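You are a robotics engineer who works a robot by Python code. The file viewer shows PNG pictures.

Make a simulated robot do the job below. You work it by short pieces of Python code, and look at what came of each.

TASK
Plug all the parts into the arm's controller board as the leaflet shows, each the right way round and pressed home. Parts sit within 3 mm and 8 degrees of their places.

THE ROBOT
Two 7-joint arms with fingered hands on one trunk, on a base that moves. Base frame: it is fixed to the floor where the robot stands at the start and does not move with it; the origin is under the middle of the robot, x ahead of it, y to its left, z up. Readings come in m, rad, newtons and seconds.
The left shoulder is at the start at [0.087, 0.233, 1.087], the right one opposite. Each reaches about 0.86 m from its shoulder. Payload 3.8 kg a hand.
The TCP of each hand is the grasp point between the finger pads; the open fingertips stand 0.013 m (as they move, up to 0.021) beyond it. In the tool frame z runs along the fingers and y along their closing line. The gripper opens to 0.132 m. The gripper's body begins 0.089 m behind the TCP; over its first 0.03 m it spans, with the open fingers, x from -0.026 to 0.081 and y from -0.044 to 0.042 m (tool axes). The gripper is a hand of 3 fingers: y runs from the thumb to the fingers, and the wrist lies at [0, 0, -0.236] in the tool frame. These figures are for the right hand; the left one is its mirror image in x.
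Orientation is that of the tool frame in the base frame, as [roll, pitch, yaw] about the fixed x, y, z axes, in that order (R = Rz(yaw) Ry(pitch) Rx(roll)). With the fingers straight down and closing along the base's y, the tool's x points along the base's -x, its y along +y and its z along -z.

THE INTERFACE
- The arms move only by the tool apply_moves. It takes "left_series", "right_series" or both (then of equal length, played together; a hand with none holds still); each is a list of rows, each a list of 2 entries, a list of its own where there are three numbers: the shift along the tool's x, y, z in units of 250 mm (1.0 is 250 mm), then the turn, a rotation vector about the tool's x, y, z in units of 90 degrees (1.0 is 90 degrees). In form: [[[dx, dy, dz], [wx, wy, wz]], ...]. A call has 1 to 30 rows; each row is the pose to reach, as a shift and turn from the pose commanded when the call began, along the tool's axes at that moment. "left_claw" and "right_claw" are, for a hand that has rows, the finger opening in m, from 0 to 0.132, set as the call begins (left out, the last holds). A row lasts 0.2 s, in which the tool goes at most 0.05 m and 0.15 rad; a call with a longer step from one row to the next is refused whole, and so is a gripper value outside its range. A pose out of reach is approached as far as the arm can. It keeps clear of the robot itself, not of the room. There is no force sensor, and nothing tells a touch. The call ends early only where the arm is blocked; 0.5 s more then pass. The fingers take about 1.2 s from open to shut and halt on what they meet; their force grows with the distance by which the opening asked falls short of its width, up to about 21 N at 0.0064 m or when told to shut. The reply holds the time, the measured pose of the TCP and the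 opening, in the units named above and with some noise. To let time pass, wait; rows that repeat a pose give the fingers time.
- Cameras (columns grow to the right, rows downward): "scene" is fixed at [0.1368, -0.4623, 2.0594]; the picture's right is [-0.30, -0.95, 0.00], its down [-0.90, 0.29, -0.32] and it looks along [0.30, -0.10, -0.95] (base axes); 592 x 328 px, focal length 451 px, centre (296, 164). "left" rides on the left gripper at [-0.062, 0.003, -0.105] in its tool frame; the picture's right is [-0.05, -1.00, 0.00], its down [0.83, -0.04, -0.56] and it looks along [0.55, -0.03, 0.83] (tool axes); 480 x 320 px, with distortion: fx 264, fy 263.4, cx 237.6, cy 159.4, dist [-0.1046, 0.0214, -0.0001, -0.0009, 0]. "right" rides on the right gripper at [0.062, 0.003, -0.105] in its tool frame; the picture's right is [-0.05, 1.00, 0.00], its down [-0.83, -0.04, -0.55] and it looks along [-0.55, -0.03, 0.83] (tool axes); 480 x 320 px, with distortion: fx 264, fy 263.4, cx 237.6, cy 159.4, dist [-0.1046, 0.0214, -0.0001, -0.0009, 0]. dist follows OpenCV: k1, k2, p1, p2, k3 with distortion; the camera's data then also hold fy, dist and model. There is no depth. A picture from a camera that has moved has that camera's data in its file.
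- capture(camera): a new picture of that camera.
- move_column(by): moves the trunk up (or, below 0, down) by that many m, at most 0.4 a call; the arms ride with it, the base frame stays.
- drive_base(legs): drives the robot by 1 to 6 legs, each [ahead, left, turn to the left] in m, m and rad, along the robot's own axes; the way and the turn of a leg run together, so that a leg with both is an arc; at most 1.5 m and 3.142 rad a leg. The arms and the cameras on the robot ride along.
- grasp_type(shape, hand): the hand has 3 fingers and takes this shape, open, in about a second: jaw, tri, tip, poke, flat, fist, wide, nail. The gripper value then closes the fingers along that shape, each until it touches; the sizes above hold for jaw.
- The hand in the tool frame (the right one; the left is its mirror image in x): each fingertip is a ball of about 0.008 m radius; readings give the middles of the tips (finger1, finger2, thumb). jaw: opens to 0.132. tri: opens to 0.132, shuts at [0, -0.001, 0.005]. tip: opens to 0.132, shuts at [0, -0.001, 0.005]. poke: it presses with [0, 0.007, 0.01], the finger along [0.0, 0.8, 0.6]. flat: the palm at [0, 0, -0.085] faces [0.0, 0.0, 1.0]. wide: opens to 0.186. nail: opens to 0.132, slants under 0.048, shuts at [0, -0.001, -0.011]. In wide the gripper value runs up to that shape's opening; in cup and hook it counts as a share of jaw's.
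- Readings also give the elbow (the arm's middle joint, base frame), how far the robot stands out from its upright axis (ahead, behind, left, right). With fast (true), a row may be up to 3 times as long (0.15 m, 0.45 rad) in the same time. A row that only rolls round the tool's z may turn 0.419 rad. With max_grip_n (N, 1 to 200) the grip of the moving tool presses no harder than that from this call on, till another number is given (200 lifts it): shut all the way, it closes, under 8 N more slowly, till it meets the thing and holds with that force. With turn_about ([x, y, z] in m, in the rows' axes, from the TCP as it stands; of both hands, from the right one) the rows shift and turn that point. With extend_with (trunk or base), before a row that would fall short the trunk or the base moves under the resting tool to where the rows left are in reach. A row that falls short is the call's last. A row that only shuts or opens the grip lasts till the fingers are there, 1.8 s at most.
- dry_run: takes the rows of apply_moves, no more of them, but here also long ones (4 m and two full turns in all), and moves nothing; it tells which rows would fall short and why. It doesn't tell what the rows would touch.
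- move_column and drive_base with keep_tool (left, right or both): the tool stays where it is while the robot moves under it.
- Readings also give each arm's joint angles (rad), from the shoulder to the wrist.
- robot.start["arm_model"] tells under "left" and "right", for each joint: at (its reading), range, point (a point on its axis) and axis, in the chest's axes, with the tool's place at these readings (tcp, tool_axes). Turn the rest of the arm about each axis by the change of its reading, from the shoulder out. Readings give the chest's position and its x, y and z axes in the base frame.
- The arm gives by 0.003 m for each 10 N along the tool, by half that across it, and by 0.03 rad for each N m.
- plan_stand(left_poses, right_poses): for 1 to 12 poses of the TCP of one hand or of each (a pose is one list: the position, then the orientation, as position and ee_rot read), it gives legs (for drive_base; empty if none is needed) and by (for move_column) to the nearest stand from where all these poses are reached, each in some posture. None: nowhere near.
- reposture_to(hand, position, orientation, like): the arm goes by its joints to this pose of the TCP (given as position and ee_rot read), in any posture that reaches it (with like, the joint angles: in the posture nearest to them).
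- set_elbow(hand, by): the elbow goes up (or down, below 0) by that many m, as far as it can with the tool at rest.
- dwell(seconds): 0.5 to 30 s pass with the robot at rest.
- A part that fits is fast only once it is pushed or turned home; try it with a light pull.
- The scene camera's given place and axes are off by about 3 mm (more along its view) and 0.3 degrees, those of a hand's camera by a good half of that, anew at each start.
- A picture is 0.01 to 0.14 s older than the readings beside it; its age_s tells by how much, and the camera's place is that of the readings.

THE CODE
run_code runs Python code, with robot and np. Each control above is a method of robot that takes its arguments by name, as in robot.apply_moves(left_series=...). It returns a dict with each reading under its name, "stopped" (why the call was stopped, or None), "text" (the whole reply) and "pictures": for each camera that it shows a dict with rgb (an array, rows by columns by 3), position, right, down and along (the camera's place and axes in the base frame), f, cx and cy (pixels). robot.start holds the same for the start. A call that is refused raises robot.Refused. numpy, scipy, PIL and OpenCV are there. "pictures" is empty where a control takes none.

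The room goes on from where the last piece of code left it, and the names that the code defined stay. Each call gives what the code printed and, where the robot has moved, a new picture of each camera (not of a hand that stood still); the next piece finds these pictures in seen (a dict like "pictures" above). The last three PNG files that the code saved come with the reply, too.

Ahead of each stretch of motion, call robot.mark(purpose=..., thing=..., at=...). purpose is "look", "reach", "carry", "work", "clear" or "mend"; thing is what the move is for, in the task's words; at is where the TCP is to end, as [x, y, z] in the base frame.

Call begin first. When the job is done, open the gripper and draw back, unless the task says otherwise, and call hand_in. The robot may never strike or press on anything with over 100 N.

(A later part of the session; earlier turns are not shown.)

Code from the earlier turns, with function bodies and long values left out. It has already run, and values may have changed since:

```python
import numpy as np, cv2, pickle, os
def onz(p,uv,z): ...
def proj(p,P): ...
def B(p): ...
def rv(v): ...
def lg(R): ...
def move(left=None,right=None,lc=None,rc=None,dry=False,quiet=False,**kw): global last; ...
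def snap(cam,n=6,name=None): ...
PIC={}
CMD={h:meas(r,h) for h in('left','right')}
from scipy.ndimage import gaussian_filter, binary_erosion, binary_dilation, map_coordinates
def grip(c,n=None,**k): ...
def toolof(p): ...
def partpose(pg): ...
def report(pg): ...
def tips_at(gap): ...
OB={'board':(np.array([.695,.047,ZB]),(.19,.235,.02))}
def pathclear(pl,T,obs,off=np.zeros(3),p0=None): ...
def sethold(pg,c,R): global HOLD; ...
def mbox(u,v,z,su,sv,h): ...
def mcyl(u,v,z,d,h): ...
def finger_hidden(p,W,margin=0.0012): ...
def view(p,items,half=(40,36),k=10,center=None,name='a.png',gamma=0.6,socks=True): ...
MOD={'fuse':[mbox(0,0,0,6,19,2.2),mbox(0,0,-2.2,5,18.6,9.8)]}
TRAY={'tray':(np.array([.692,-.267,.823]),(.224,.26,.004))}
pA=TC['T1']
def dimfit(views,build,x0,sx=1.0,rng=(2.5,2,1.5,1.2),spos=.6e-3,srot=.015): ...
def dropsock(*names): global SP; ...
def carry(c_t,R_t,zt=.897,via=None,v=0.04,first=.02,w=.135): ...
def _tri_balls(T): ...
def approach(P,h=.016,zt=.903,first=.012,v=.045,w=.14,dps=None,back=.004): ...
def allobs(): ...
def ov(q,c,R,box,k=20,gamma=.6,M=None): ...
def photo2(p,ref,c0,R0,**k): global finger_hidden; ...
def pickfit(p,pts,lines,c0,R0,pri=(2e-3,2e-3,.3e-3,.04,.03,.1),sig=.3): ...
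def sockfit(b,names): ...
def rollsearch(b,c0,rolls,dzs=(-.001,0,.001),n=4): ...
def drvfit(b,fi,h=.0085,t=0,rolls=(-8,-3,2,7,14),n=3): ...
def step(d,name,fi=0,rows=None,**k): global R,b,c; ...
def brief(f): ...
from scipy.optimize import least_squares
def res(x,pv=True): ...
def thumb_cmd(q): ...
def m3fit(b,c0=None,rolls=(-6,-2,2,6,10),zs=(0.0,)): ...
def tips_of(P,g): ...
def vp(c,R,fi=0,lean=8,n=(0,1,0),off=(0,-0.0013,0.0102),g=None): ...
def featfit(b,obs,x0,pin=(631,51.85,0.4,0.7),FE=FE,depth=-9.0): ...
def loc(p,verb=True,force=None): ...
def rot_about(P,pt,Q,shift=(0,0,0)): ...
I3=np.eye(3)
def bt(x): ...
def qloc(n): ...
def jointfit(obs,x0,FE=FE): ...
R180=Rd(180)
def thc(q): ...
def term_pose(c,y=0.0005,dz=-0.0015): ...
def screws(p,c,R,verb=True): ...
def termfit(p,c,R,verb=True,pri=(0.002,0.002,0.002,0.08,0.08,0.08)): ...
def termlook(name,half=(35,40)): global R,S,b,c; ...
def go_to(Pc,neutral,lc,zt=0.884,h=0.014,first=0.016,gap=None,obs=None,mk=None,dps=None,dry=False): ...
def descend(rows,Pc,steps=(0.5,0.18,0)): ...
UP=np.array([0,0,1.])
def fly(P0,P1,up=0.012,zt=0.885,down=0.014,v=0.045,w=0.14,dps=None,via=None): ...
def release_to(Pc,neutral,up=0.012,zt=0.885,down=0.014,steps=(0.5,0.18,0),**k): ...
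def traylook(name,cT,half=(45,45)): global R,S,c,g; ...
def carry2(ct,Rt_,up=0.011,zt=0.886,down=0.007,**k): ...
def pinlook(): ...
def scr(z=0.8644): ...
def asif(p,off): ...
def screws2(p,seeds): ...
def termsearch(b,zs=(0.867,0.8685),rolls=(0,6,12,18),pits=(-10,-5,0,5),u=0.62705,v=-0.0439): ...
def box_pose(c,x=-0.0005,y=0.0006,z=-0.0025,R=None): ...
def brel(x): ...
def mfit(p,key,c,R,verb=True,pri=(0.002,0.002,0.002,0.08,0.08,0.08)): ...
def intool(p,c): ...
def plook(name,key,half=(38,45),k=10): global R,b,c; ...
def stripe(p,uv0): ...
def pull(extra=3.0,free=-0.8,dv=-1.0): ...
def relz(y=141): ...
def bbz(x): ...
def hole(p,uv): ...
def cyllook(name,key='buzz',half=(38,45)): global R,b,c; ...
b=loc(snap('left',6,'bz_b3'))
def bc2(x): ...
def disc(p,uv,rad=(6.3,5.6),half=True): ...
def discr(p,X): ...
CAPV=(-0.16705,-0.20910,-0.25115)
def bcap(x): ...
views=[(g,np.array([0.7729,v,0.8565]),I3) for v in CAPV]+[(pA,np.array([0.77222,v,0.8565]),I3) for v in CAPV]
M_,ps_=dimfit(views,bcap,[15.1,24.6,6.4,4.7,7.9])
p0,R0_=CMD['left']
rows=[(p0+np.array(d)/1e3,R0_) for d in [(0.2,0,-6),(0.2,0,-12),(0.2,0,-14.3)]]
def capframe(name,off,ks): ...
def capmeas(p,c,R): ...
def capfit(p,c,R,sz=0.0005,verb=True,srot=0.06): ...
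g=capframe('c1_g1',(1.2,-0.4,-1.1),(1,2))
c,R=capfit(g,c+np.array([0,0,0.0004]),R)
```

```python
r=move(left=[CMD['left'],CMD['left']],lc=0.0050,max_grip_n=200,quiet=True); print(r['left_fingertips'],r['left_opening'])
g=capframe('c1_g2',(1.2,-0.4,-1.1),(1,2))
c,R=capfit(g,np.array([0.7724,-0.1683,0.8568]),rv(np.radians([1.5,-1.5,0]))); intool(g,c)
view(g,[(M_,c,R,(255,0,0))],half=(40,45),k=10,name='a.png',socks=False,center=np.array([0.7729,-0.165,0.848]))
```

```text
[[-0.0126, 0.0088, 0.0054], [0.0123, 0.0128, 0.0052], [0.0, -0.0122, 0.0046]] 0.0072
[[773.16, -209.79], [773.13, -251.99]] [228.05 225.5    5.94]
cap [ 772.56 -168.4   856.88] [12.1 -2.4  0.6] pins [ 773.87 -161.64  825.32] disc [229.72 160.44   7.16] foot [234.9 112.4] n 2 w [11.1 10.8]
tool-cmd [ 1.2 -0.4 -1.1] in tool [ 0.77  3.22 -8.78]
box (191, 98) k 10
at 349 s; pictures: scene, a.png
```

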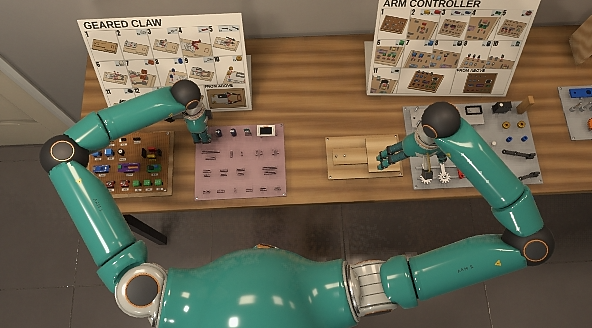

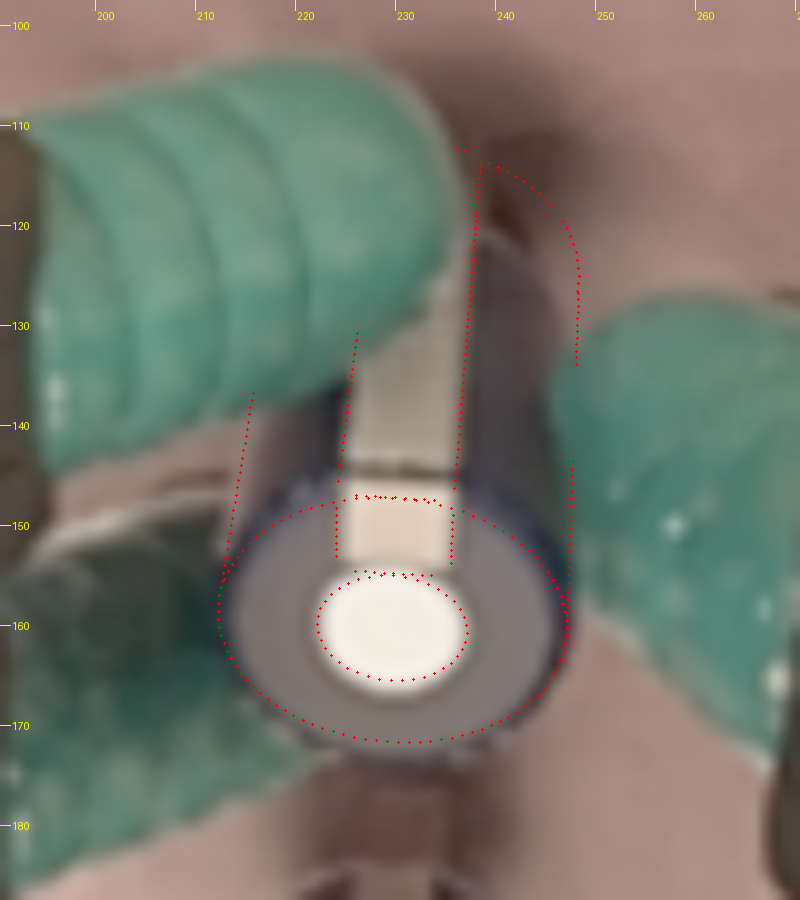

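```python
p0,R0_=CMD['left']
robot.mark(purpose='mend',thing='capacitor',at=B(p0))
p1=p0+np.array([0.2,-0.85,0])/1e3
r=move(left=[(p0,R0_),(p1,R0_),(p1,R0_)],lc=0.019,quiet=True); print(r['left_fingertips'],r['left_opening'])
g=capframe('c1_g3',(1.2,-0.4,-1.1),(0,1,2))
c,R=capfit(g,np.array([0.7731,-0.1677,0.8565]),I3,sz=0.0001); intool(g,c)
```

```text
[[-0.0124, 0.0165, 0.0045], [0.0121, 0.0167, 0.0045], [-0.0001, -0.0179, 0.0038]] 0.0196
[[773.68, -168.16], [773.5, -209.75], [773.43, -251.95]] [231.97 157.86   7.13]
cap [ 773.68 -168.17  856.5 ] [0.3 0.1 0.4] pins [ 773.64 -167.99  824.2 ] disc [231.97 157.88   7.14] foot [234.9 117.4] n 6 w [11.1 10.8 10.5 10.3  9.7  9.5]
tool-cmd [ 1.2 -0.4 -1.1] in tool [-0.31  2.31 -8.4 ]
at 350 s; pictures: scene, left
```

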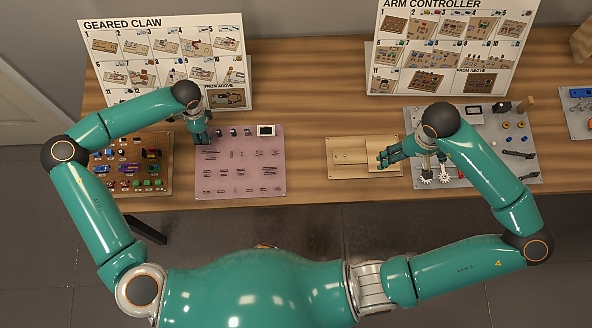

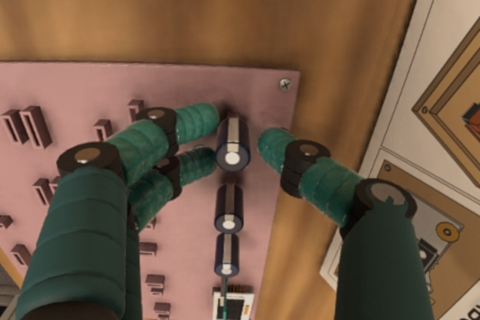

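```python
p0,R0_=CMD['left']
p1=p0+np.array([0.9,-0.4,0])/1e3
r=move(left=[(p1,R0_)],quiet=True)
g=capframe('c1_g4',(1.2,-0.4,-1.1),(0,1,2))
c,R=capfit(g,c,I3,sz=0.0001); intool(g,c)
tt,Rt=toolof(g); xx_=(Rt.T@(c-tt))[0]*1e3
if -1.05<xx_<-0.3:
    r=grip(0.0,12)
    g=capframe('c1_g5',(1.2,-0.4,-1.1),(1,2))
    c,R=capfit(g,c+np.array([0,0,0.0003]),R); intool(g,c)
view(g,[(M_,c,R,(255,0,0))],half=(40,45),k=10,name='a.png',socks=False,center=np.array([0.7729,-0.165,0.848]))
```

```text
[[773.35, -168.35], [773.11, -209.93], [773.08, -252.13]] [229.14 157.34   7.16]
cap [ 773.35 -168.36  856.5 ] [ 0.4 -0.2  0.5] pins [ 773.48 -168.13  824.2 ] disc [229.14 157.36   7.17] foot [232.7 116.9] n 6 w [11.1 10.8 10.4 10.2  9.5  9. ]
tool-cmd [ 1.2 -0.4 -1.1] in tool [-0.52  3.54 -8.4 ]
t 351.8 stopped None chest [0.1851, -0.3901, 1.0756]
left T [ 0.7762 -0.1669  0.851 ] err mm [0.5 1.6 1.8] rot err deg [ 0.23 -0.09  0.07] open 0.0076 q [2.157, 1.082, -1.703, 1.707, -1.342, 1.295, 1.026]
tips [[-0.0122, 0.0111, 0.0048], [0.0123, 0.0112, 0.0042], [-0.0002, -0.0108, 0.0046]]
[[773.37, -209.89], [773.35, -252.1]] [226.45 223.92   5.99]
cap [ 773.79 -168.53  856.8 ] [ 1.6 -0.4  0.2] pins [ 774.04 -167.63  824.51] disc [230.12 158.12   7.14] foot [233.9 116.7] n 2 w [11.  10.6]
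tool-cmd [ 1.2 -0.4 -1.1] in tool [-0.35  3.1  -8.7 ]
box (188, 95) k 10
at 352 s; pictures: scene, left, a.png
```

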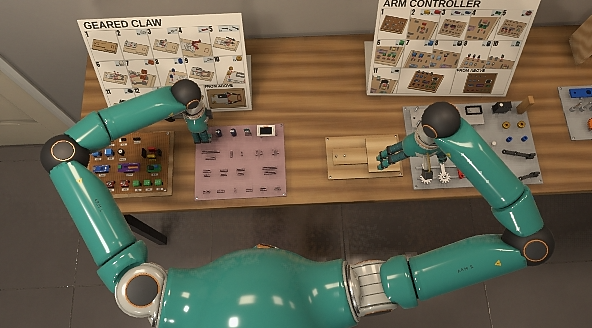

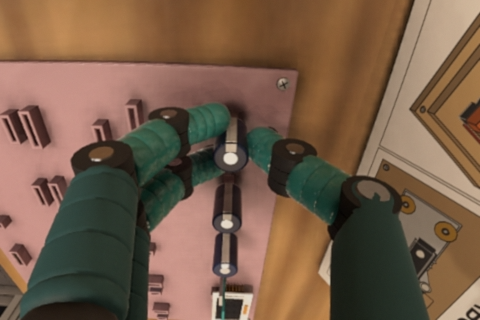

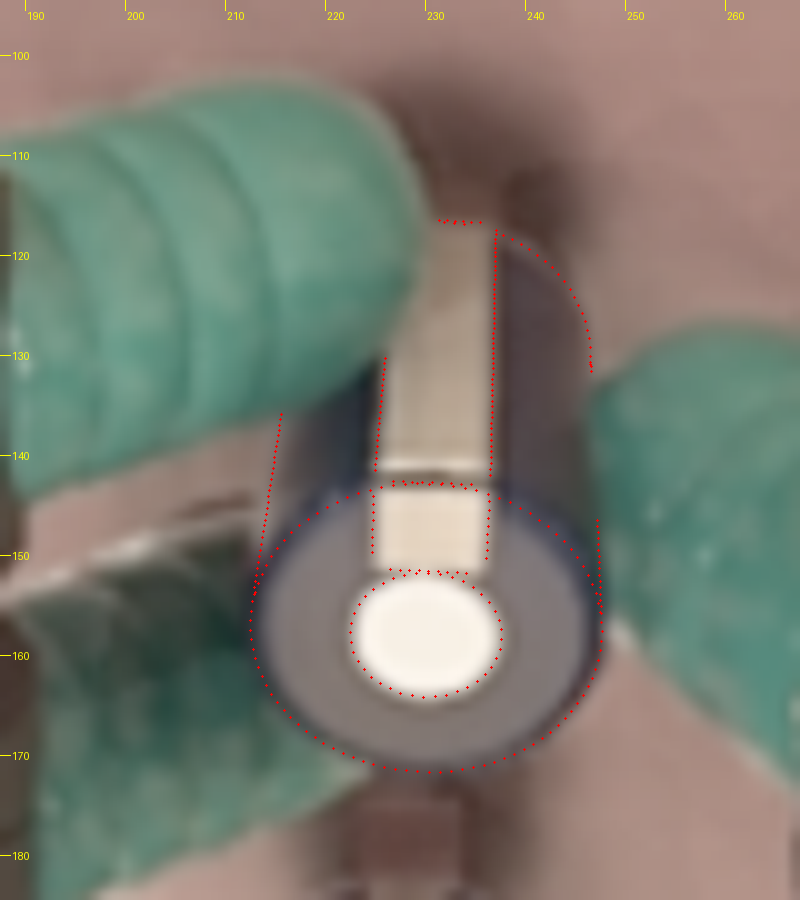

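```python
def capmeas(p,c,R):
    im=p['rgb'].astype(float).mean(2)
    rad,uv=discr(p,c+R@np.array([0,0,0.0002])); d=disc(p,uv,rad); d=disc(p,d[:2],rad)
    sh=d[:2]-uv; out=[]
    for h in (-0.003,-0.006,-0.010,-0.014,-0.018,-0.022):
        for sg in (1,-1):
            X=c+R@np.array([0.0024*sg,0.0077,h]); q=proj(p,X[None])[0]+sh*0.7
            if finger_hidden(p,(X+R@np.array([0.0008*sg,0,0]))[None])[0]: continue
            s=np.arange(-3,3.01,0.1); pr=np.mean([map_coordinates(im,[q[1]+dy+0*s,q[0]+sg*s],order=1) for dy in (-1,0,1)],0)
            gr=np.gradient(gaussian_filter(pr,5)); k=np.argmin(gr)
            if 3<k<len(s)-4: out.append((sg,q[0]+sg*s[k],q[1],h))
    X=c+R@np.array([0.0008,0.0077,-0.0246]); q=proj(p,X[None])[0]+sh*0.5
    s=np.arange(-3,3.01,0.1); pr=np.mean([map_coordinates(im,[q[1]+s,q[0]+dx+0*s],order=1) for dx in (-1,0,1)],0)
    gr=np.gradient(gaussian_filter(pr,5)); foot=(q[0],q[1]+s[np.argmax(gr)])
    return d,out,foot
def capfit(p,c,R,sz=0.0005,verb=True,srot=0.06):
    zp=c[2]
    for it in range(3):
        d,st,foot=capmeas(p,c,R); c0,R0q=c,R
        def res(x):
            cc=c0+x[:3]/1e3; RR=rv(x[3:6])@R0q
            o=list((proj(p,(cc+RR@np.array([0,0,0.0002]))[None])[0]-d[:2])/0.12)
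            for sg,x_,y_,h in st:
                a,b_=proj(p,cc+np.array([[sg*x[6]/1e3,0.0077,0],[sg*x[6]/1e3,0.0077,-0.0246]])@RR.T)
                o.append((a[0]+(b_[0]-a[0])*(y_-a[1])/(b_[1]-a[1])-x_)/0.15)
            o.append((proj(p,(cc+RR@np.array([0.0008,0.0077,-0.0246]))[None])[0][1]-foot[1])/0.25)
            return np.r_[o,(cc[2]-zp)/sz,x[3:6]/srot,(x[6]-2.4)/0.1]
        o=least_squares(res,np.r_[np.zeros(6),2.4]); c=c0+o.x[:3]/1e3; R=rv(o.x[3:6])@R0q
    pin=c+R@np.array([0,0,-0.0323])
    if verb: print('cap',np.round(c*1e3,2),np.round(np.degrees(lg(R)),1),'pins',np.round(pin*1e3,2),'disc',np.round(d,2),'foot',np.round(foot,1),'n',len(st),'w %.2f'%o.x[6])
    return c,R
capfit(asif(PIC['c1_g4'],(1.2,-0.4,-1.1)),np.array([0.77335,-0.16836,0.8565]),I3)
c,R=capfit(g,np.array([0.7738,-0.1685,0.8568]),R)
sethold(g,c,R); TRAY.pop('C1',None)
OFF=np.array([-0.3,0.4,-0.3])/1e3
ct=np.array([0.7651,0.13793,0.8850])
rows=carry2(ct,I3,zt=0.888,down=0.006)
print([np.round(p[0]*1e3,1).tolist() for p in rows])
robot.mark(purpose='carry',thing='capacitor',at=B(rows[-1][0]-np.array([0,0,0.010])))
r=move(left=rows,quiet=True); print(r['stopped'],r['left_fingertips'])
def caplook(name,dz=0):
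    global b,c,R
    b=loc(snap('left',6,name)); report(b); c,R=partpose(b)
    c,R=capfit(b,c+UP*dz/1e3,R)
    view(b,[(MOD['cap'],c,R,(255,0,0))],half=(36,45),k=10,name='a.png',center=c-UP*0.012)
caplook('c1_b0'); sockfit(b,['C1']); sockfit(b,['C2']); sockfit(b,['C3'])
```

```text
cap [ 773.35 -168.36  856.5 ] [0.2 0.  0.4] pins [ 773.34 -168.22  824.2 ] disc [229.14 157.36   7.17] foot [232.5 116.9] n 12 w 2.32
cap [ 773.79 -168.55  856.76] [ 1.5  0.1 -0.2] pins [ 773.73 -167.73  824.47] disc [230.12 158.12   7.14] foot [233.5 116.8] n 8 w 2.34
[[775.7, -168.4, 853.0], [775.7, -168.4, 860.2], [775.6, -163.2, 866.9], [775.0, -138.0, 880.8], [774.1, -98.8, 887.5], [773.1, -58.1, 888.0], [772.2, -17.3, 888.0], [771.2, 23.5, 888.0], [770.2, 64.1, 888.2], [769.4, 101.1, 892.4], [768.8, 127.6, 895.7], [768.6, 136.0, 887.4], [768.5, 137.0, 882.7], [768.5, 137.0, 879.1], [768.5, 137.0, 876.7]]
None [[-0.0119, 0.0114, 0.004], [0.0114, 0.011, 0.005], [-0.0002, -0.0108, 0.0046]]
cell 0 1 0.187 0.191 -> kept 0 0 | tool-cmd [ 0.    1.02 -0.16]
part [765.38 138.48 885.14] [ 0.4 -0.2  0.1]
cap [765.39 138.44 885.08] [ 0.6  0.1 -0.5] pins [765.33 138.79 852.78] disc [230.15 158.14   7.23] foot [233.5 116.7] n 8 w 2.32
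box (194, 98) k 10
['C1'] [ 0.49 -0.13  0.  ]
['C2'] [ 0.22  0.14 -0.  ]
['C3'] [ 0.26  0.09 -0.  ]
at 355 s; pictures: scene, left, a.png
```

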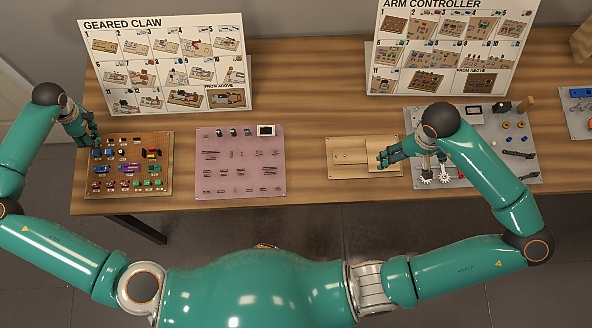

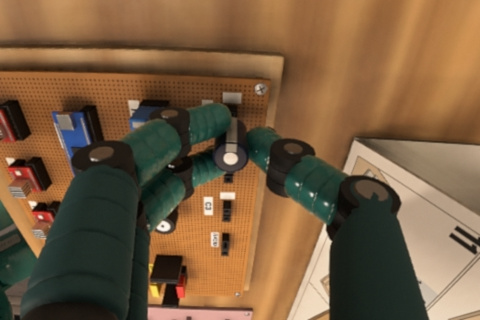

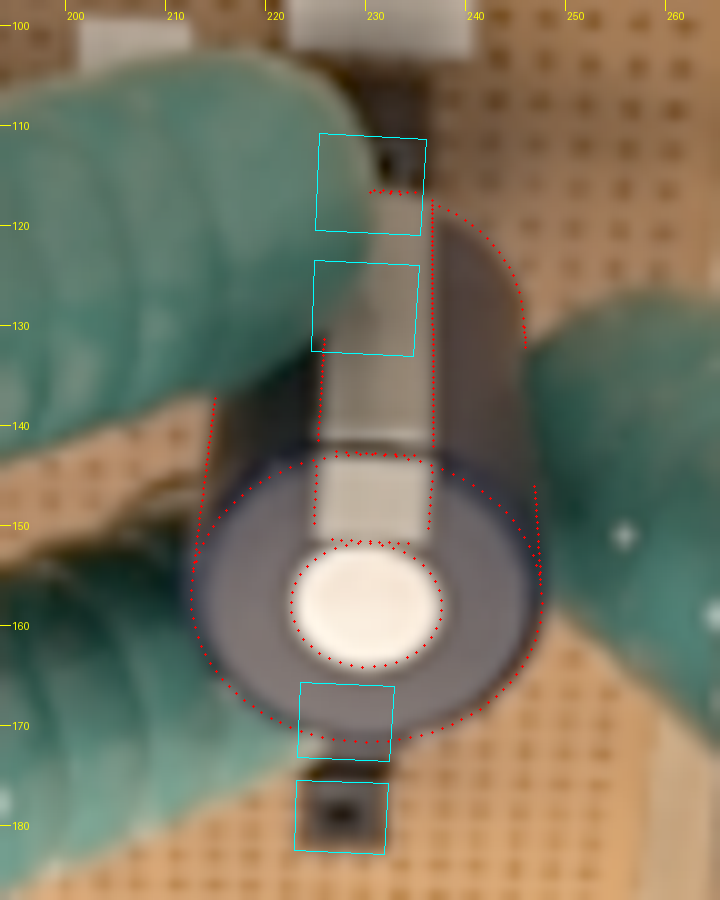

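```python
sethold(b,c,R)
p0,R0_=CMD['left']
robot.mark(purpose='work',thing='capacitor',at=B(p0-np.array([0,0,0.0103])))
rows=[(p0+np.array(d)/1e3,R0_) for d in [(-0.3,-0.6,-1.8),(-0.35,-0.55,-3.8),(-0.4,-0.4,-6),(-0.4,-0.2,-8.2)]]
r=move(left=rows,quiet=True); print(r['left_fingertips'])
caplook('c1_b1',0.6)
```

```text
[[-0.0119, 0.0114, 0.004], [0.0114, 0.011, 0.005], [-0.0006, -0.0111, 0.0029]]
cell 0 1 0.17 0.177 -> kept 0 0 | tool-cmd [0.3  0.73 2.17]
part [765.29 138.02 879.2 ] [ 0.1  0.1 -0.4]
cap [765.04 137.61 879.8 ] [ 1.2  0.3 -1. ] pins [764.87 138.31 847.51] disc [229.5  159.68   7.29] foot [232.9 117.2] n 8 w 2.39
box (194, 99) k 10
at 356 s; pictures: scene, left, a.png
```

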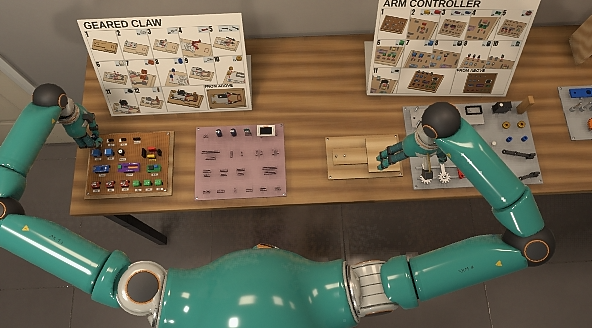

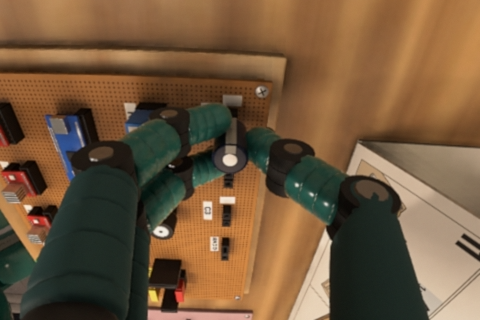

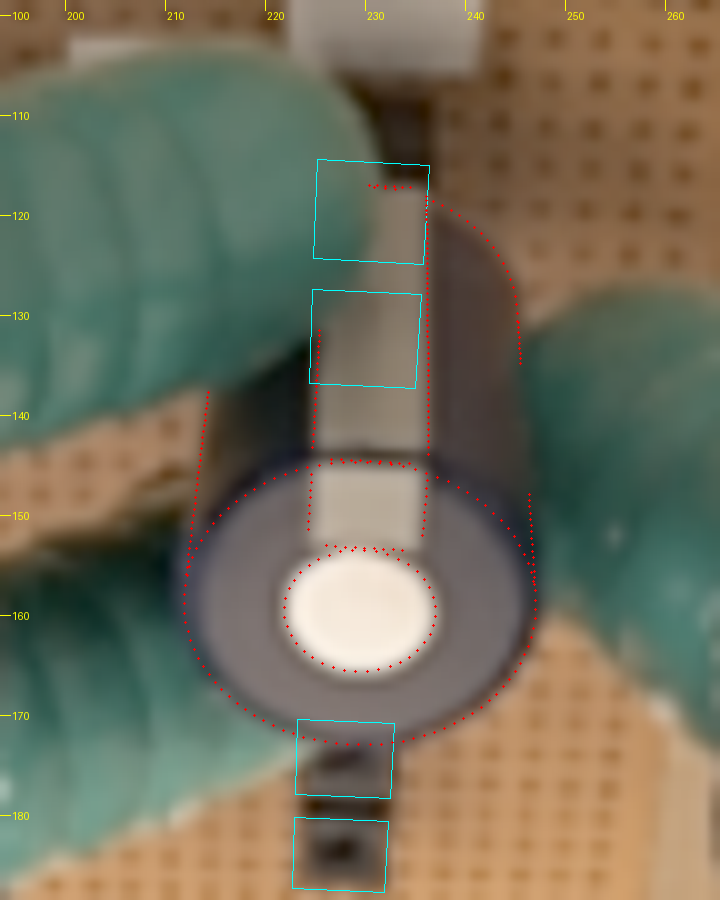

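```python
p0,R0_=CMD['left']
rows=[(p0+np.array(d)/1e3,R0_) for d in [(0,0.3,-3.7),(0,0.6,-7.4),(-0.1,0.8,-11)]]
r=move(left=rows,lc=0.0,max_grip_n=15,quiet=True); print(r['left_fingertips'])
caplook('c1_b2',1.5)
def capz(v0):
    d,_,foot=capmeas(b,c,R); print('disc at 875.2',np.round(np.array(onz(b,d[:2],0.8752)).ravel()*1e3,2),'foot at 850.4',np.round(np.array(onz(b,foot,0.8504)).ravel()*1e3-[0,7.7,0],2))
capz(0)
```

```text
[[-0.0119, 0.0114, 0.004], [0.0117, 0.0094, 0.0043], [0.0002, -0.0099, 0.0033]]
cell 0 1 0.177 0.184 -> kept 0 0 | tool-cmd [0.43 0.08 6.95]
part [765.28 138.16 872.97] [ 0.1 -0.2 -0.4]
cap [764.9  137.74 874.43] [ 0.6 -0.  -0.5] pins [764.92 138.08 842.13] disc [229.18 160.86   7.36] foot [232.5 118.4] n 8 w 2.32
box (193, 100) k 10
disc at 875.2 [764.89 138.15 875.2 ] foot at 850.4 [765.77 138.23 850.4 ]
at 357 s; pictures: scene, left, a.png
```

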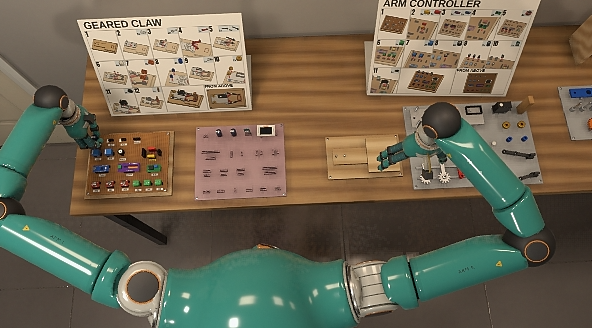

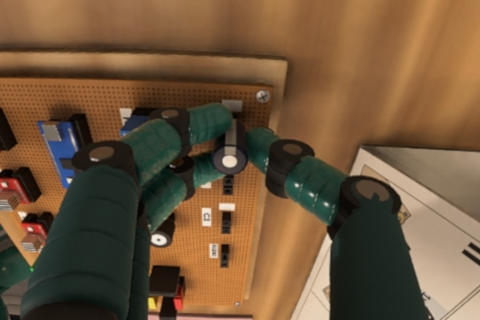

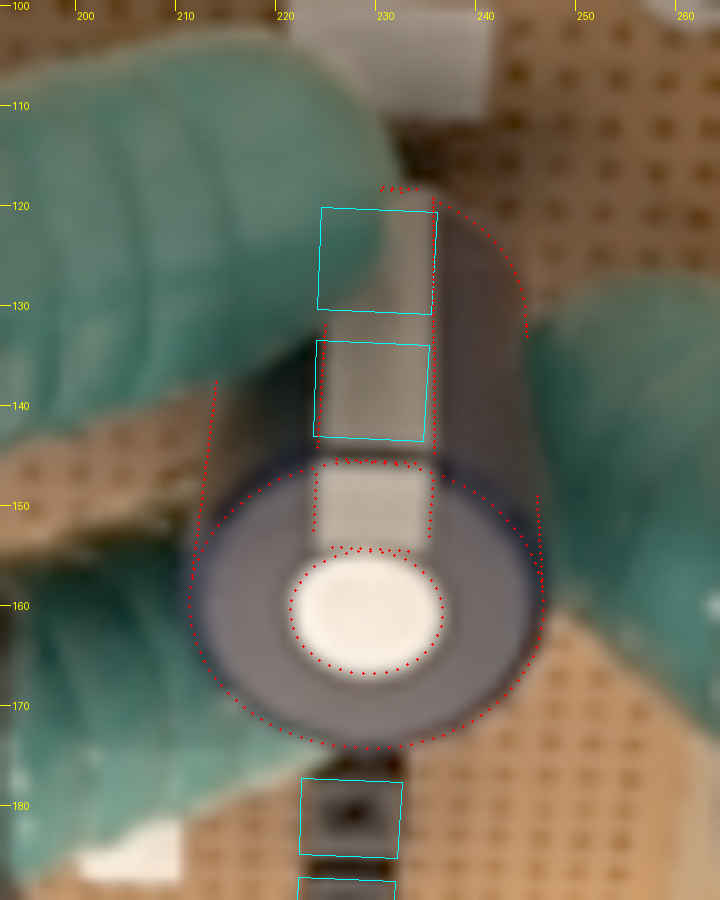

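```python
r=pull(3.0,-0.3,-1.2)
caplook('c1_b3',0); d,_,foot=capmeas(b,c,R); X=np.array(onz(b,d[:2],0.8752)).ravel()*1e3; print(X)
assert abs(X[1]-138.1)<0.5
OB['cC1']=(np.array([0.7651,0.13795,0.875]),np.array([0.0156,0.0156,0.025]))
Pc=(np.array([0.7751,-0.2100,0.8492]),R180)
rows=release_to(Pc,(0,0.2,-1.3),up=0.022,zt=0.893,down=0.023,steps=(0.6,0.25,0.07,0))
print([np.round(p[0]*1e3,1).tolist() for p in rows]);print(len(rows),pathclear(rows[1:],tips_at(0.039),allobs(),off=np.array([0.0003,0.0003,-0.0006]),p0=rows[0]))
robot.mark(purpose='reach',thing='capacitor',at=B(Pc[0]))
r=move(left=rows,lc=0.022,quiet=True); print(r['stopped'],r['left_fingertips'])
CAPV=(-0.1677,-0.2098,-0.2520)
g=capframe('c2_g0',(1.2,-0.4,-1.1),(1,2))
c,R=capfit(g,np.array([0.7731,-0.2098,0.8565]),I3,sz=0.0001); intool(g,c)
```

```text
cell 0 1 0.17 0.177 -> kept 0 0 | tool-cmd [ 0.32  1.13 -1.98]
part [765.23 138.   874.31] [ 0.2  0.3 -0.4]
cap [764.43 137.49 874.28] [ 1.9 -1.3 -0.3] pins [765.16 138.53 842.  ] disc [228.23 158.99   7.29] foot [233.2 116.5] n 8 w 2.35
box (192, 99) k 10
[764.4218 137.9884 875.2   ]
[[768.0, 136.6, 866.4], [768.0, 136.6, 874.1], [768.0, 136.6, 888.4], [768.2, 126.7, 891.3], [769.0, 91.5, 893.4], [769.9, 47.1, 893.0], [770.8, 2.7, 893.0], [771.7, -41.7, 893.0], [772.6, -86.2, 893.0], [773.5, -130.5, 893.0], [774.3, -171.0, 892.1], [774.9, -199.7, 887.7], [775.1, -208.9, 877.1], [775.1, -210.0, 872.2], [775.1, -210.0, 863.0], [775.1, -210.0, 855.0], [775.1, -210.0, 850.8], [775.1, -210.0, 849.2]]
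18 ((-0.3, 'cC1_b', 'f1'), (2.8, 'C2', 'f1'))
None [[-0.0119, 0.0189, 0.0049], [0.0116, 0.0186, 0.0047], [0.0003, -0.0194, 0.0042]]
[[772.56, -209.96], [772.47, -252.02]] [228.72 157.46   7.2 ]
cap [ 772.56 -209.96  856.5 ] [ 0.6  0.2 -0.3] pins [ 772.45 -209.64  824.2 ] disc [228.72 157.46   7.2 ] foot [232.2 116.7] n 12 w 2.34
tool-cmd [ 1.2 -0.4 -1.1] in tool [-0.46  3.72 -8.41]
at 362 s; pictures: scene, left, a.png
```

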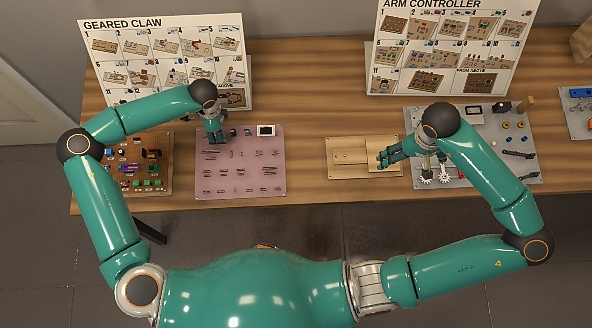

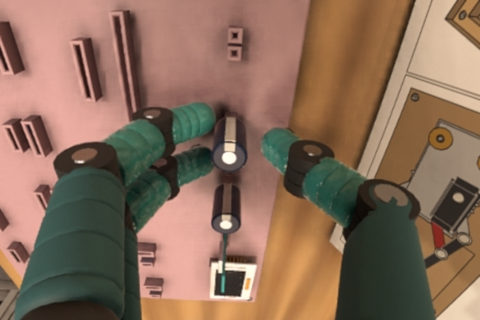

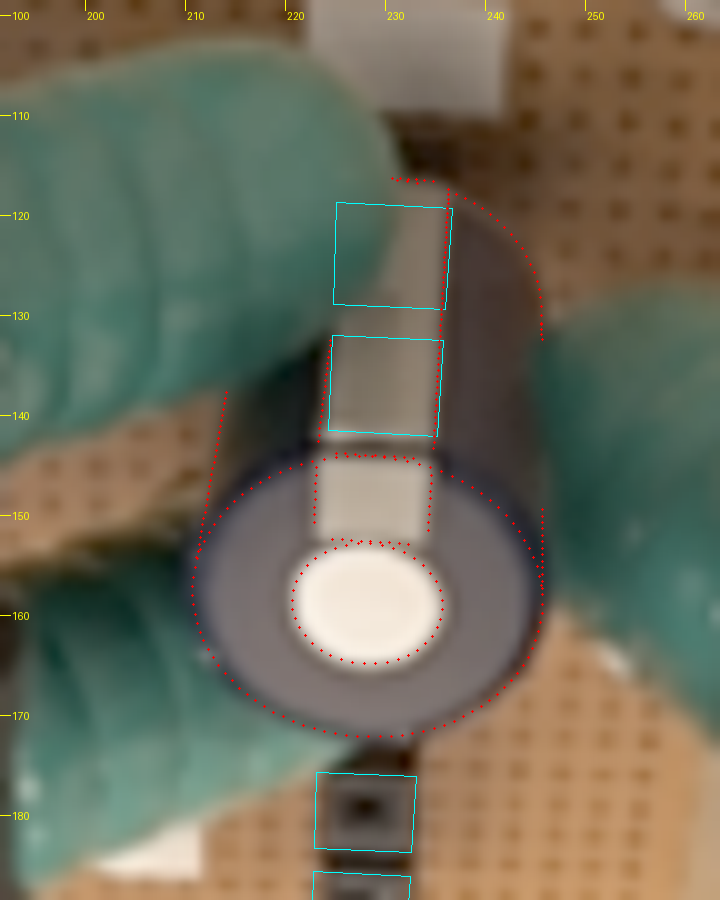

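```python
r=grip(0.0,12)
g=capframe('c2_g1',(1.2,-0.4,-1.1),(2,))
c,R=capfit(g,c+np.array([0.0004,0,0.0003]),R); intool(g,c)
view(g,[(MOD['cap'],c,R,(255,0,0))],half=(40,45),k=8,name='c.png',socks=False,center=c-UP*0.012)
T_l=np.array(r['left_fingertips'])
assert abs(T_l[0,1]-T_l[1,1])<0.0022
sethold(g,c,R); TRAY.pop('C2',None)
OFF=np.array([0.1,0.9,-0.2])/1e3
ct=np.array([0.7651,0.10195,0.8848])
rows=carry2(ct,I3,zt=0.888,down=0.006)
robot.mark(purpose='carry',thing='capacitor',at=B(rows[-1][0]-np.array([0,0,0.010])))
r=move(left=rows,quiet=True); print(r['stopped'],r['left_fingertips'])
caplook('c2_b0'); sockfit(b,['C2']); sockfit(b,['C3'])
```

```text
t 363.3 stopped None chest [0.185, -0.3912, 1.0764]
left T [ 0.7755 -0.2082  0.8495] err mm [0.4 1.8 0.3] rot err deg [ 0.   -0.15  0.42] open 0.0083 q [2.152, 0.981, -1.672, 1.667, -1.346, 1.304, 1.1]
tips [[-0.0118, 0.0114, 0.0052], [0.012, 0.0117, 0.0052], [0.0002, -0.0119, 0.0036]]
[[772.54, -252.24]] [225.62 224.75   5.99]
cap [ 774.12 -210.91  856.8 ] [ 1.2  2.4 -1.4] pins [ 772.79 -210.24  824.54] disc [232.23 159.86   7.21] foot [233.7 118.4] n 9 w 2.39
tool-cmd [ 1.2 -0.4 -1.1] in tool [ 0.5   2.17 -8.71]
box (192, 100) k 8
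None [[-0.0118, 0.0114, 0.0052], [0.012, 0.0117, 0.0052], [0.0002, -0.0119, 0.0036]]
cell 1 1 0.177 0.182 -> kept 0 0 | tool-cmd [-0.27  1.18  0.19]
part [764.73 102.16 885.18] [ 0.4 -0.   0.2]
cap [764.7  102.1  885.17] [ 1.  -1.  -0.8] pins [765.26 102.64 852.88] disc [232.16 159.97   7.28] foot [234.8 118.2] n 9 w 2.33
box (195, 100) k 10
['C2'] [ 0.31  0.31 -0.  ]
['C3'] [ 0.12 -0.04  0.  ]
at 367 s; pictures: scene, left, c.png, a.png
```

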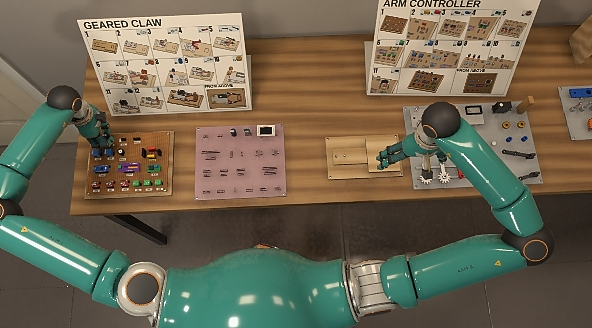

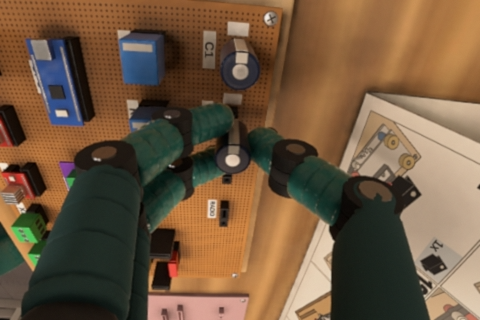

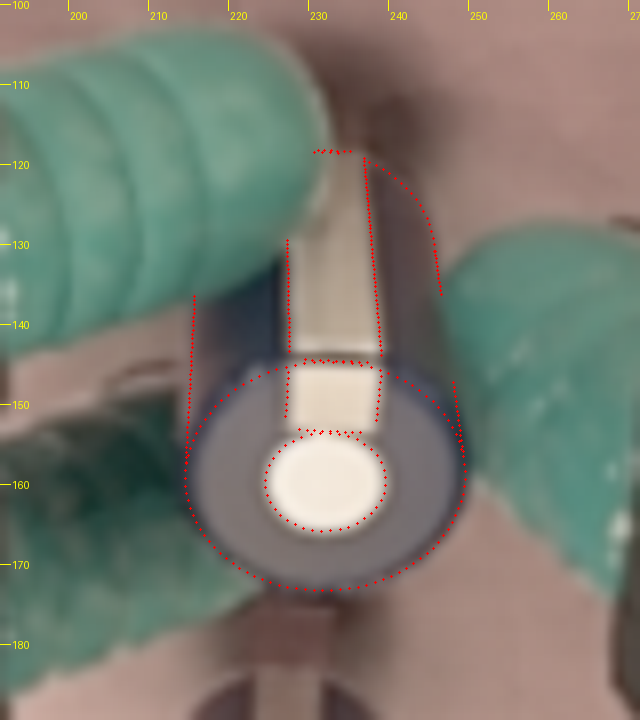

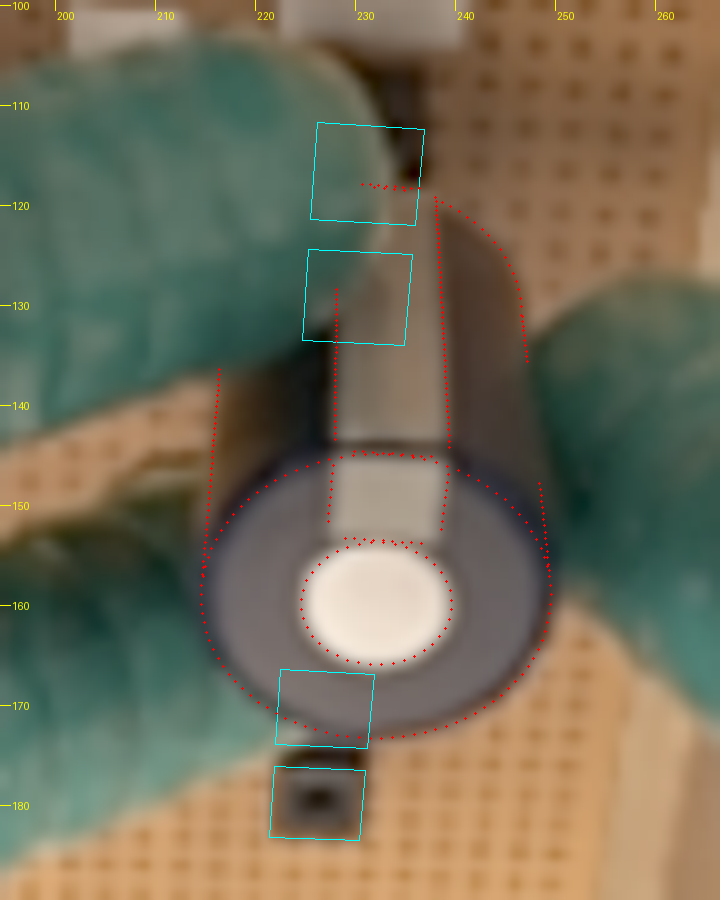

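```python
sethold(b,c,R)
p0,R0_=CMD['left']
robot.mark(purpose='work',thing='capacitor',at=B(p0-np.array([0,0,0.0103])))
rows=[(p0+np.array(d)/1e3,R0_) for d in [(-0.2,-0.5,-1.8),(-0.2,-0.45,-3.8),(-0.15,-0.3,-6),(-0.05,-0.1,-8.3)]]
r=move(left=rows,quiet=True); print(r['left_fingertips'])
caplook('c2_b1',0.6)
tt,_=toolof(b); load=(tt-CMD['left'][0])[2]*1e3
if c[2]<0.8806 and np.linalg.norm(lg(R))<0.07:
    p0,R0_=CMD['left']; du=np.clip(765.1-c[0]*1e3,-0.8,0.8); dv=np.clip(102.0-c[1]*1e3,-0.8,0.8)*0.7
    rows=[(p0+np.array(d)/1e3,R0_) for d in [(du*0.7,dv+0.1,-3.7),(du,dv+0.35,-7.4),(du,dv+0.55,-11.2)]]
    r=move(left=rows,lc=0.0,max_grip_n=15,quiet=True); print(r['left_fingertips'])
    caplook('c2_b2',1.5); capz(0)
```

```text
[[-0.0122, 0.0096, 0.0054], [0.0115, 0.0094, 0.0041], [0.0002, -0.0119, 0.0036]]
cell 1 1 0.159 0.168 -> kept 0 0 | tool-cmd [-0.09  0.54  2.03]
part [764.82 101.35 878.71] [ 1.  -1.1 -0.8]
cap [765.27 101.18 879.3 ] [ 1.8  0.8 -0.7] pins [764.83 102.19 847.02] disc [233.22 161.13   7.33] foot [234.2 118.5] n 9 w 2.37
box (196, 101) k 10
[[-0.0122, 0.0096, 0.0054], [0.0115, 0.0094, 0.0041], [0.0001, -0.0114, 0.0026]]
cell 1 1 0.15 0.153 -> kept 0 0 | tool-cmd [ 0.45 -0.25  6.95]
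part [765.16 101.68 872.42] [ 1.  -1.3 -0.8]
cap [765.45 101.38 873.96] [ 4.7  1.6 -0.9] pins [764.55 104.05 841.79] disc [232.92 162.64   7.41] foot [233.5 117.6] n 9 w 2.36
box (196, 102) k 10
disc at 875.2 [765.37 102.09 875.2 ] foot at 850.4 [765.58 104.7  850.4 ]
at 369 s; pictures: scene, left, a.png
```

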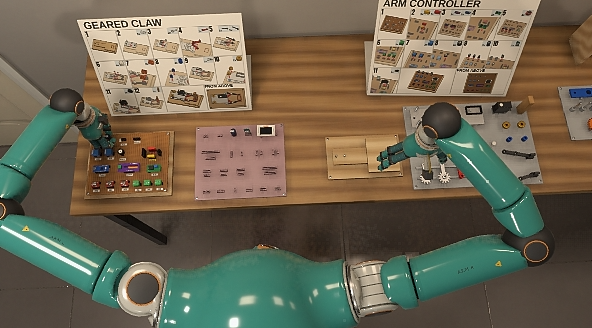

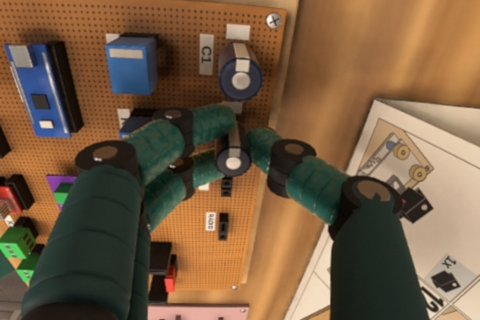

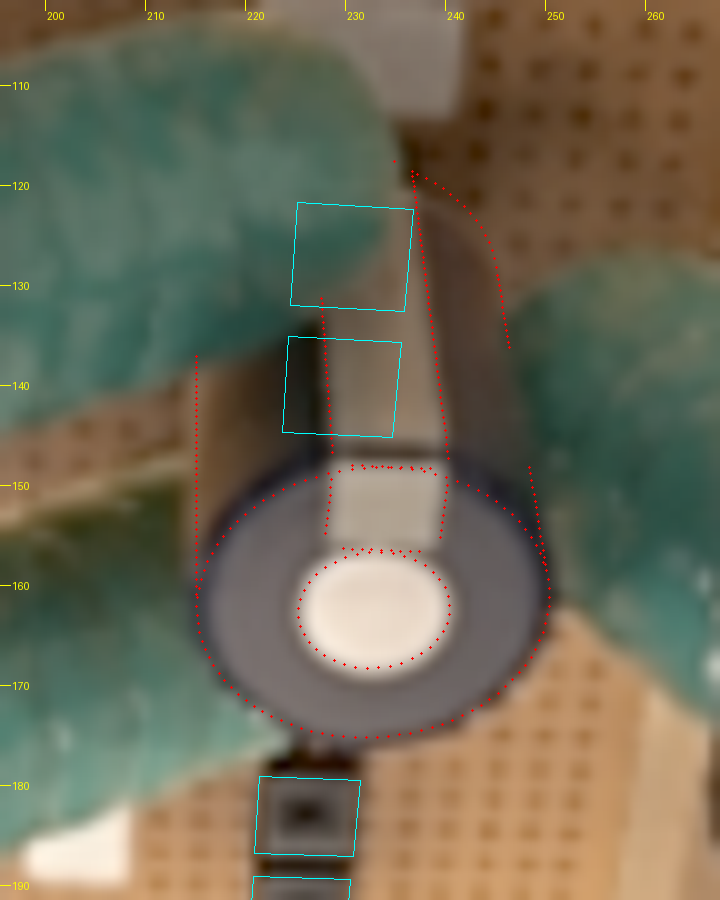

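```python
r=pull(3.0,-0.1,-1.2)
caplook('c2_b3',0); d,_,foot=capmeas(b,c,R); X=np.array(onz(b,d[:2],0.8752)).ravel()*1e3; print(X)
assert abs(X[1]-102.05)<0.55
OB['cC2']=(np.array([0.7651,0.10195,0.875]),np.array([0.0156,0.0156,0.025]))
Pc=(np.array([0.7746,-0.2522,0.8492]),R180)
rows=release_to(Pc,(0,0.2,-1.3),up=0.022,zt=0.895,down=0.023,steps=(0.6,0.25,0.07,0))
print(len(rows),pathclear(rows[2:],tips_at(0.039),allobs(),off=np.array([0.0003,0.0003,-0.0006]),p0=rows[1]))
robot.mark(purpose='reach',thing='capacitor',at=B(Pc[0]))
r=move(left=rows,lc=0.022,quiet=True); print(r['stopped'],r['left_fingertips'])
g=capframe('c3_g0',(1.2,-0.4,-1.1),(2,))
c,R=capfit(g,np.array([0.7726,-0.2520,0.8565]),I3,sz=0.0001); intool(g,c)
view(g,[(MOD['cap'],c,R,(255,0,0))],half=(40,45),k=8,name='c.png',socks=False,center=c-UP*0.012)
```

```text
cell 1 1 0.158 0.162 -> kept 0 0 | tool-cmd [ 0.22  0.97 -1.25]
part [764.99 101.7  874.29] [ 1.  -0.9 -0.8]
cap [764.78 101.59 874.24] [ 1.  -0.5 -0.6] pins [765.04 102.17 841.95] disc [231.67 160.08   7.32] foot [233.9 118.3] n 9 w 2.32
box (195, 100) k 10
[764.7261 102.1052 875.2   ]
18 ((0.6, 'cC2_b', 'f1'), (3.1, 'C3', 'f1'))
None [[-0.011, 0.0196, 0.005], [0.0118, 0.0199, 0.0045], [0.0002, -0.0198, 0.0041]]
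[[772.82, -252.28]] [230.41 157.8    7.15]
cap [ 772.82 -252.28  856.5 ] [ 0.1  0.2 -0.2] pins [ 772.72 -252.25  824.2 ] disc [230.41 157.81   7.15] foot [233.7 117.4] n 12 w 2.31
tool-cmd [ 1.2 -0.4 -1.1] in tool [-0.31  2.98 -8.4 ]
box (191, 98) k 8
at 374 s; pictures: scene, left, a.png, c.png
```

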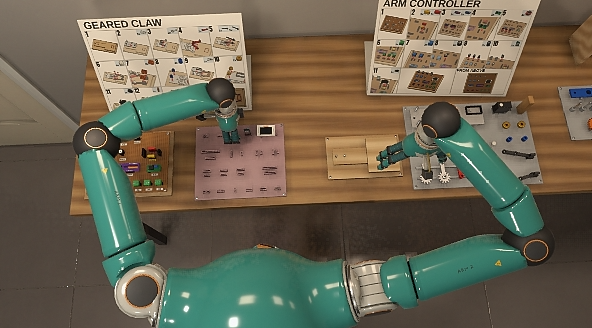

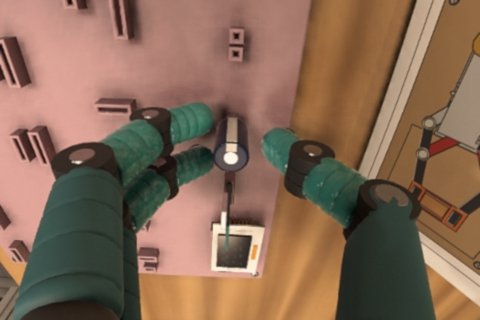

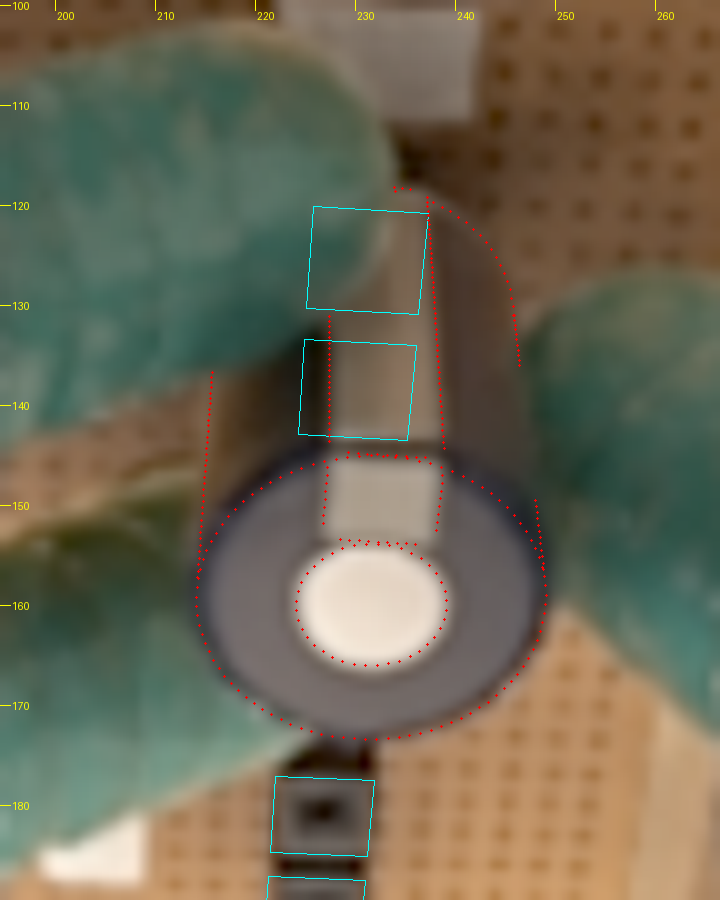

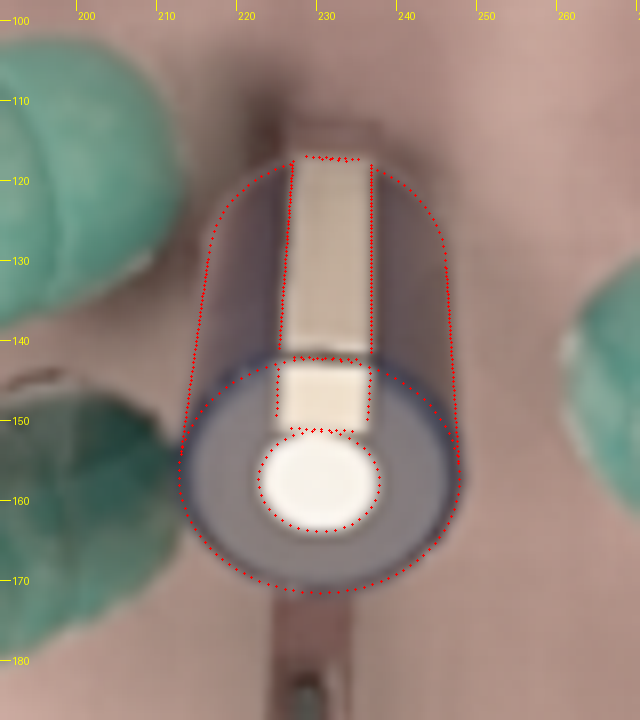

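```python
p0,R0_=CMD['left']
r=move(left=[(p0+np.array([0.2,-0.45,0])/1e3,R0_)],quiet=True)
r=grip(0.0,12)
g=asif(snap('left',6,'c3_g1'),(1.2,-0.4,-1.1))
c,R=capfit(g,c+np.array([0.0004,0,0.0003]),R); intool(g,c)
view(g,[(MOD['cap'],c,R,(255,0,0))],half=(40,45),k=8,name='c.png',socks=False,center=c-UP*0.012)
T_l=np.array(r['left_fingertips'])
assert abs(T_l[0,1]-T_l[1,1])<0.0022
sethold(g,c,R); TRAY.pop('C3',None)
OFF=np.array([-0.1,1.3,0.0])/1e3
ct=np.array([0.7651,0.06595,0.8848])
rows=carry2(ct,I3,zt=0.888,down=0.006)
print(pathclear(rows[1:],tips_at(0.024),allobs(),off=OFF,p0=rows[0]))
robot.mark(purpose='carry',thing='capacitor',at=B(rows[-1][0]-np.array([0,0,0.010])))
r=move(left=rows,quiet=True); print(r['stopped'],r['left_fingertips'])
caplook('c3_b0'); sockfit(b,['C3']); sockfit(b,['radio'])
```

```text
t 375.9 stopped None chest [0.1855, -0.3914, 1.0769]
left T [ 0.7743 -0.2518  0.8507] err mm [-0.5  0.9  1.5] rot err deg [-0.06  0.03  0.02] open 0.0084 q [2.182, 0.867, -1.681, 1.607, -1.321, 1.299, 1.147]
tips [[-0.0125, 0.0125, 0.0055], [0.0124, 0.0066, 0.0041], [0.0009, -0.0117, 0.0037]]
cap [ 772.14 -251.56  856.76] [ 0.  -2.8 -0.3] pins [ 773.7  -251.54  824.5 ] disc [228.42 155.77   7.25] foot [234.6 115.5] n 8 w 2.34
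tool-cmd [ 1.2 -0.4 -1.1] in tool [-1.49  3.86 -8.66]
box (189, 96) k 8
Traceback (most recent call last):
  File "code302", line 8, in <module>
    assert abs(T_l[0,1]-T_l[1,1])<0.0022
           ^^^^^^^^^^^^^^^^^^^^^^^^^^^^^
AssertionError
at 376 s; pictures: scene, left, c.png
```

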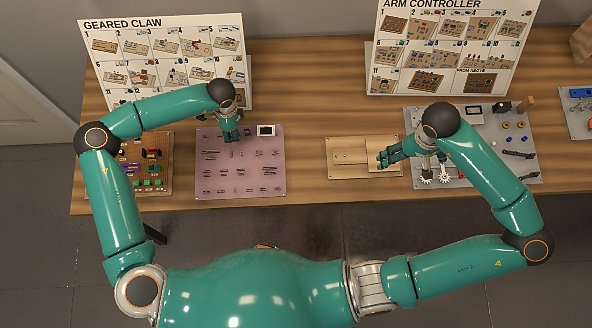

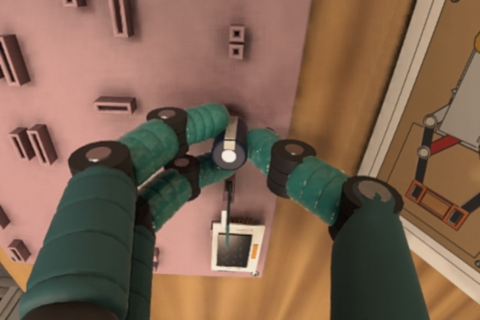

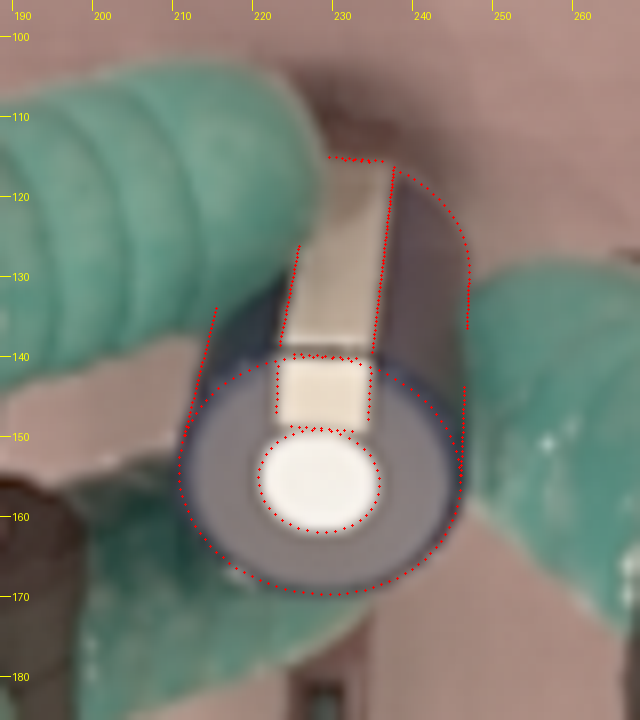

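```python
p0,R0_=CMD['left']
robot.mark(purpose='mend',thing='capacitor',at=B(p0))
p1=p0+np.array([0.3,1.0,0])/1e3
r=move(left=[(p0,R0_),(p1,R0_),(p1,R0_)],lc=0.020,quiet=True); print(r['left_fingertips'],r['left_opening'])
g=asif(snap('left',6,'c3_g2'),(1.2,-0.4,-1.1))
c,R=capfit(g,np.array([0.7727,-0.2518,0.8565]),I3,sz=0.0001); intool(g,c)
```

```text
[[-0.0118, 0.018, 0.0044], [0.0119, 0.0177, 0.0055], [0.0004, -0.0195, 0.004]] 0.0189
cap [ 772.88 -251.66  856.5 ] [ 0.4  0.3 -5.3] pins [ 772.74 -251.43  824.2 ] disc [229.4  157.63   7.16] foot [234.1 117.2] n 12 w 2.36
tool-cmd [ 1.2 -0.4 -1.1] in tool [-0.39  3.42 -8.4 ]
at 378 s; pictures: scene, left
```

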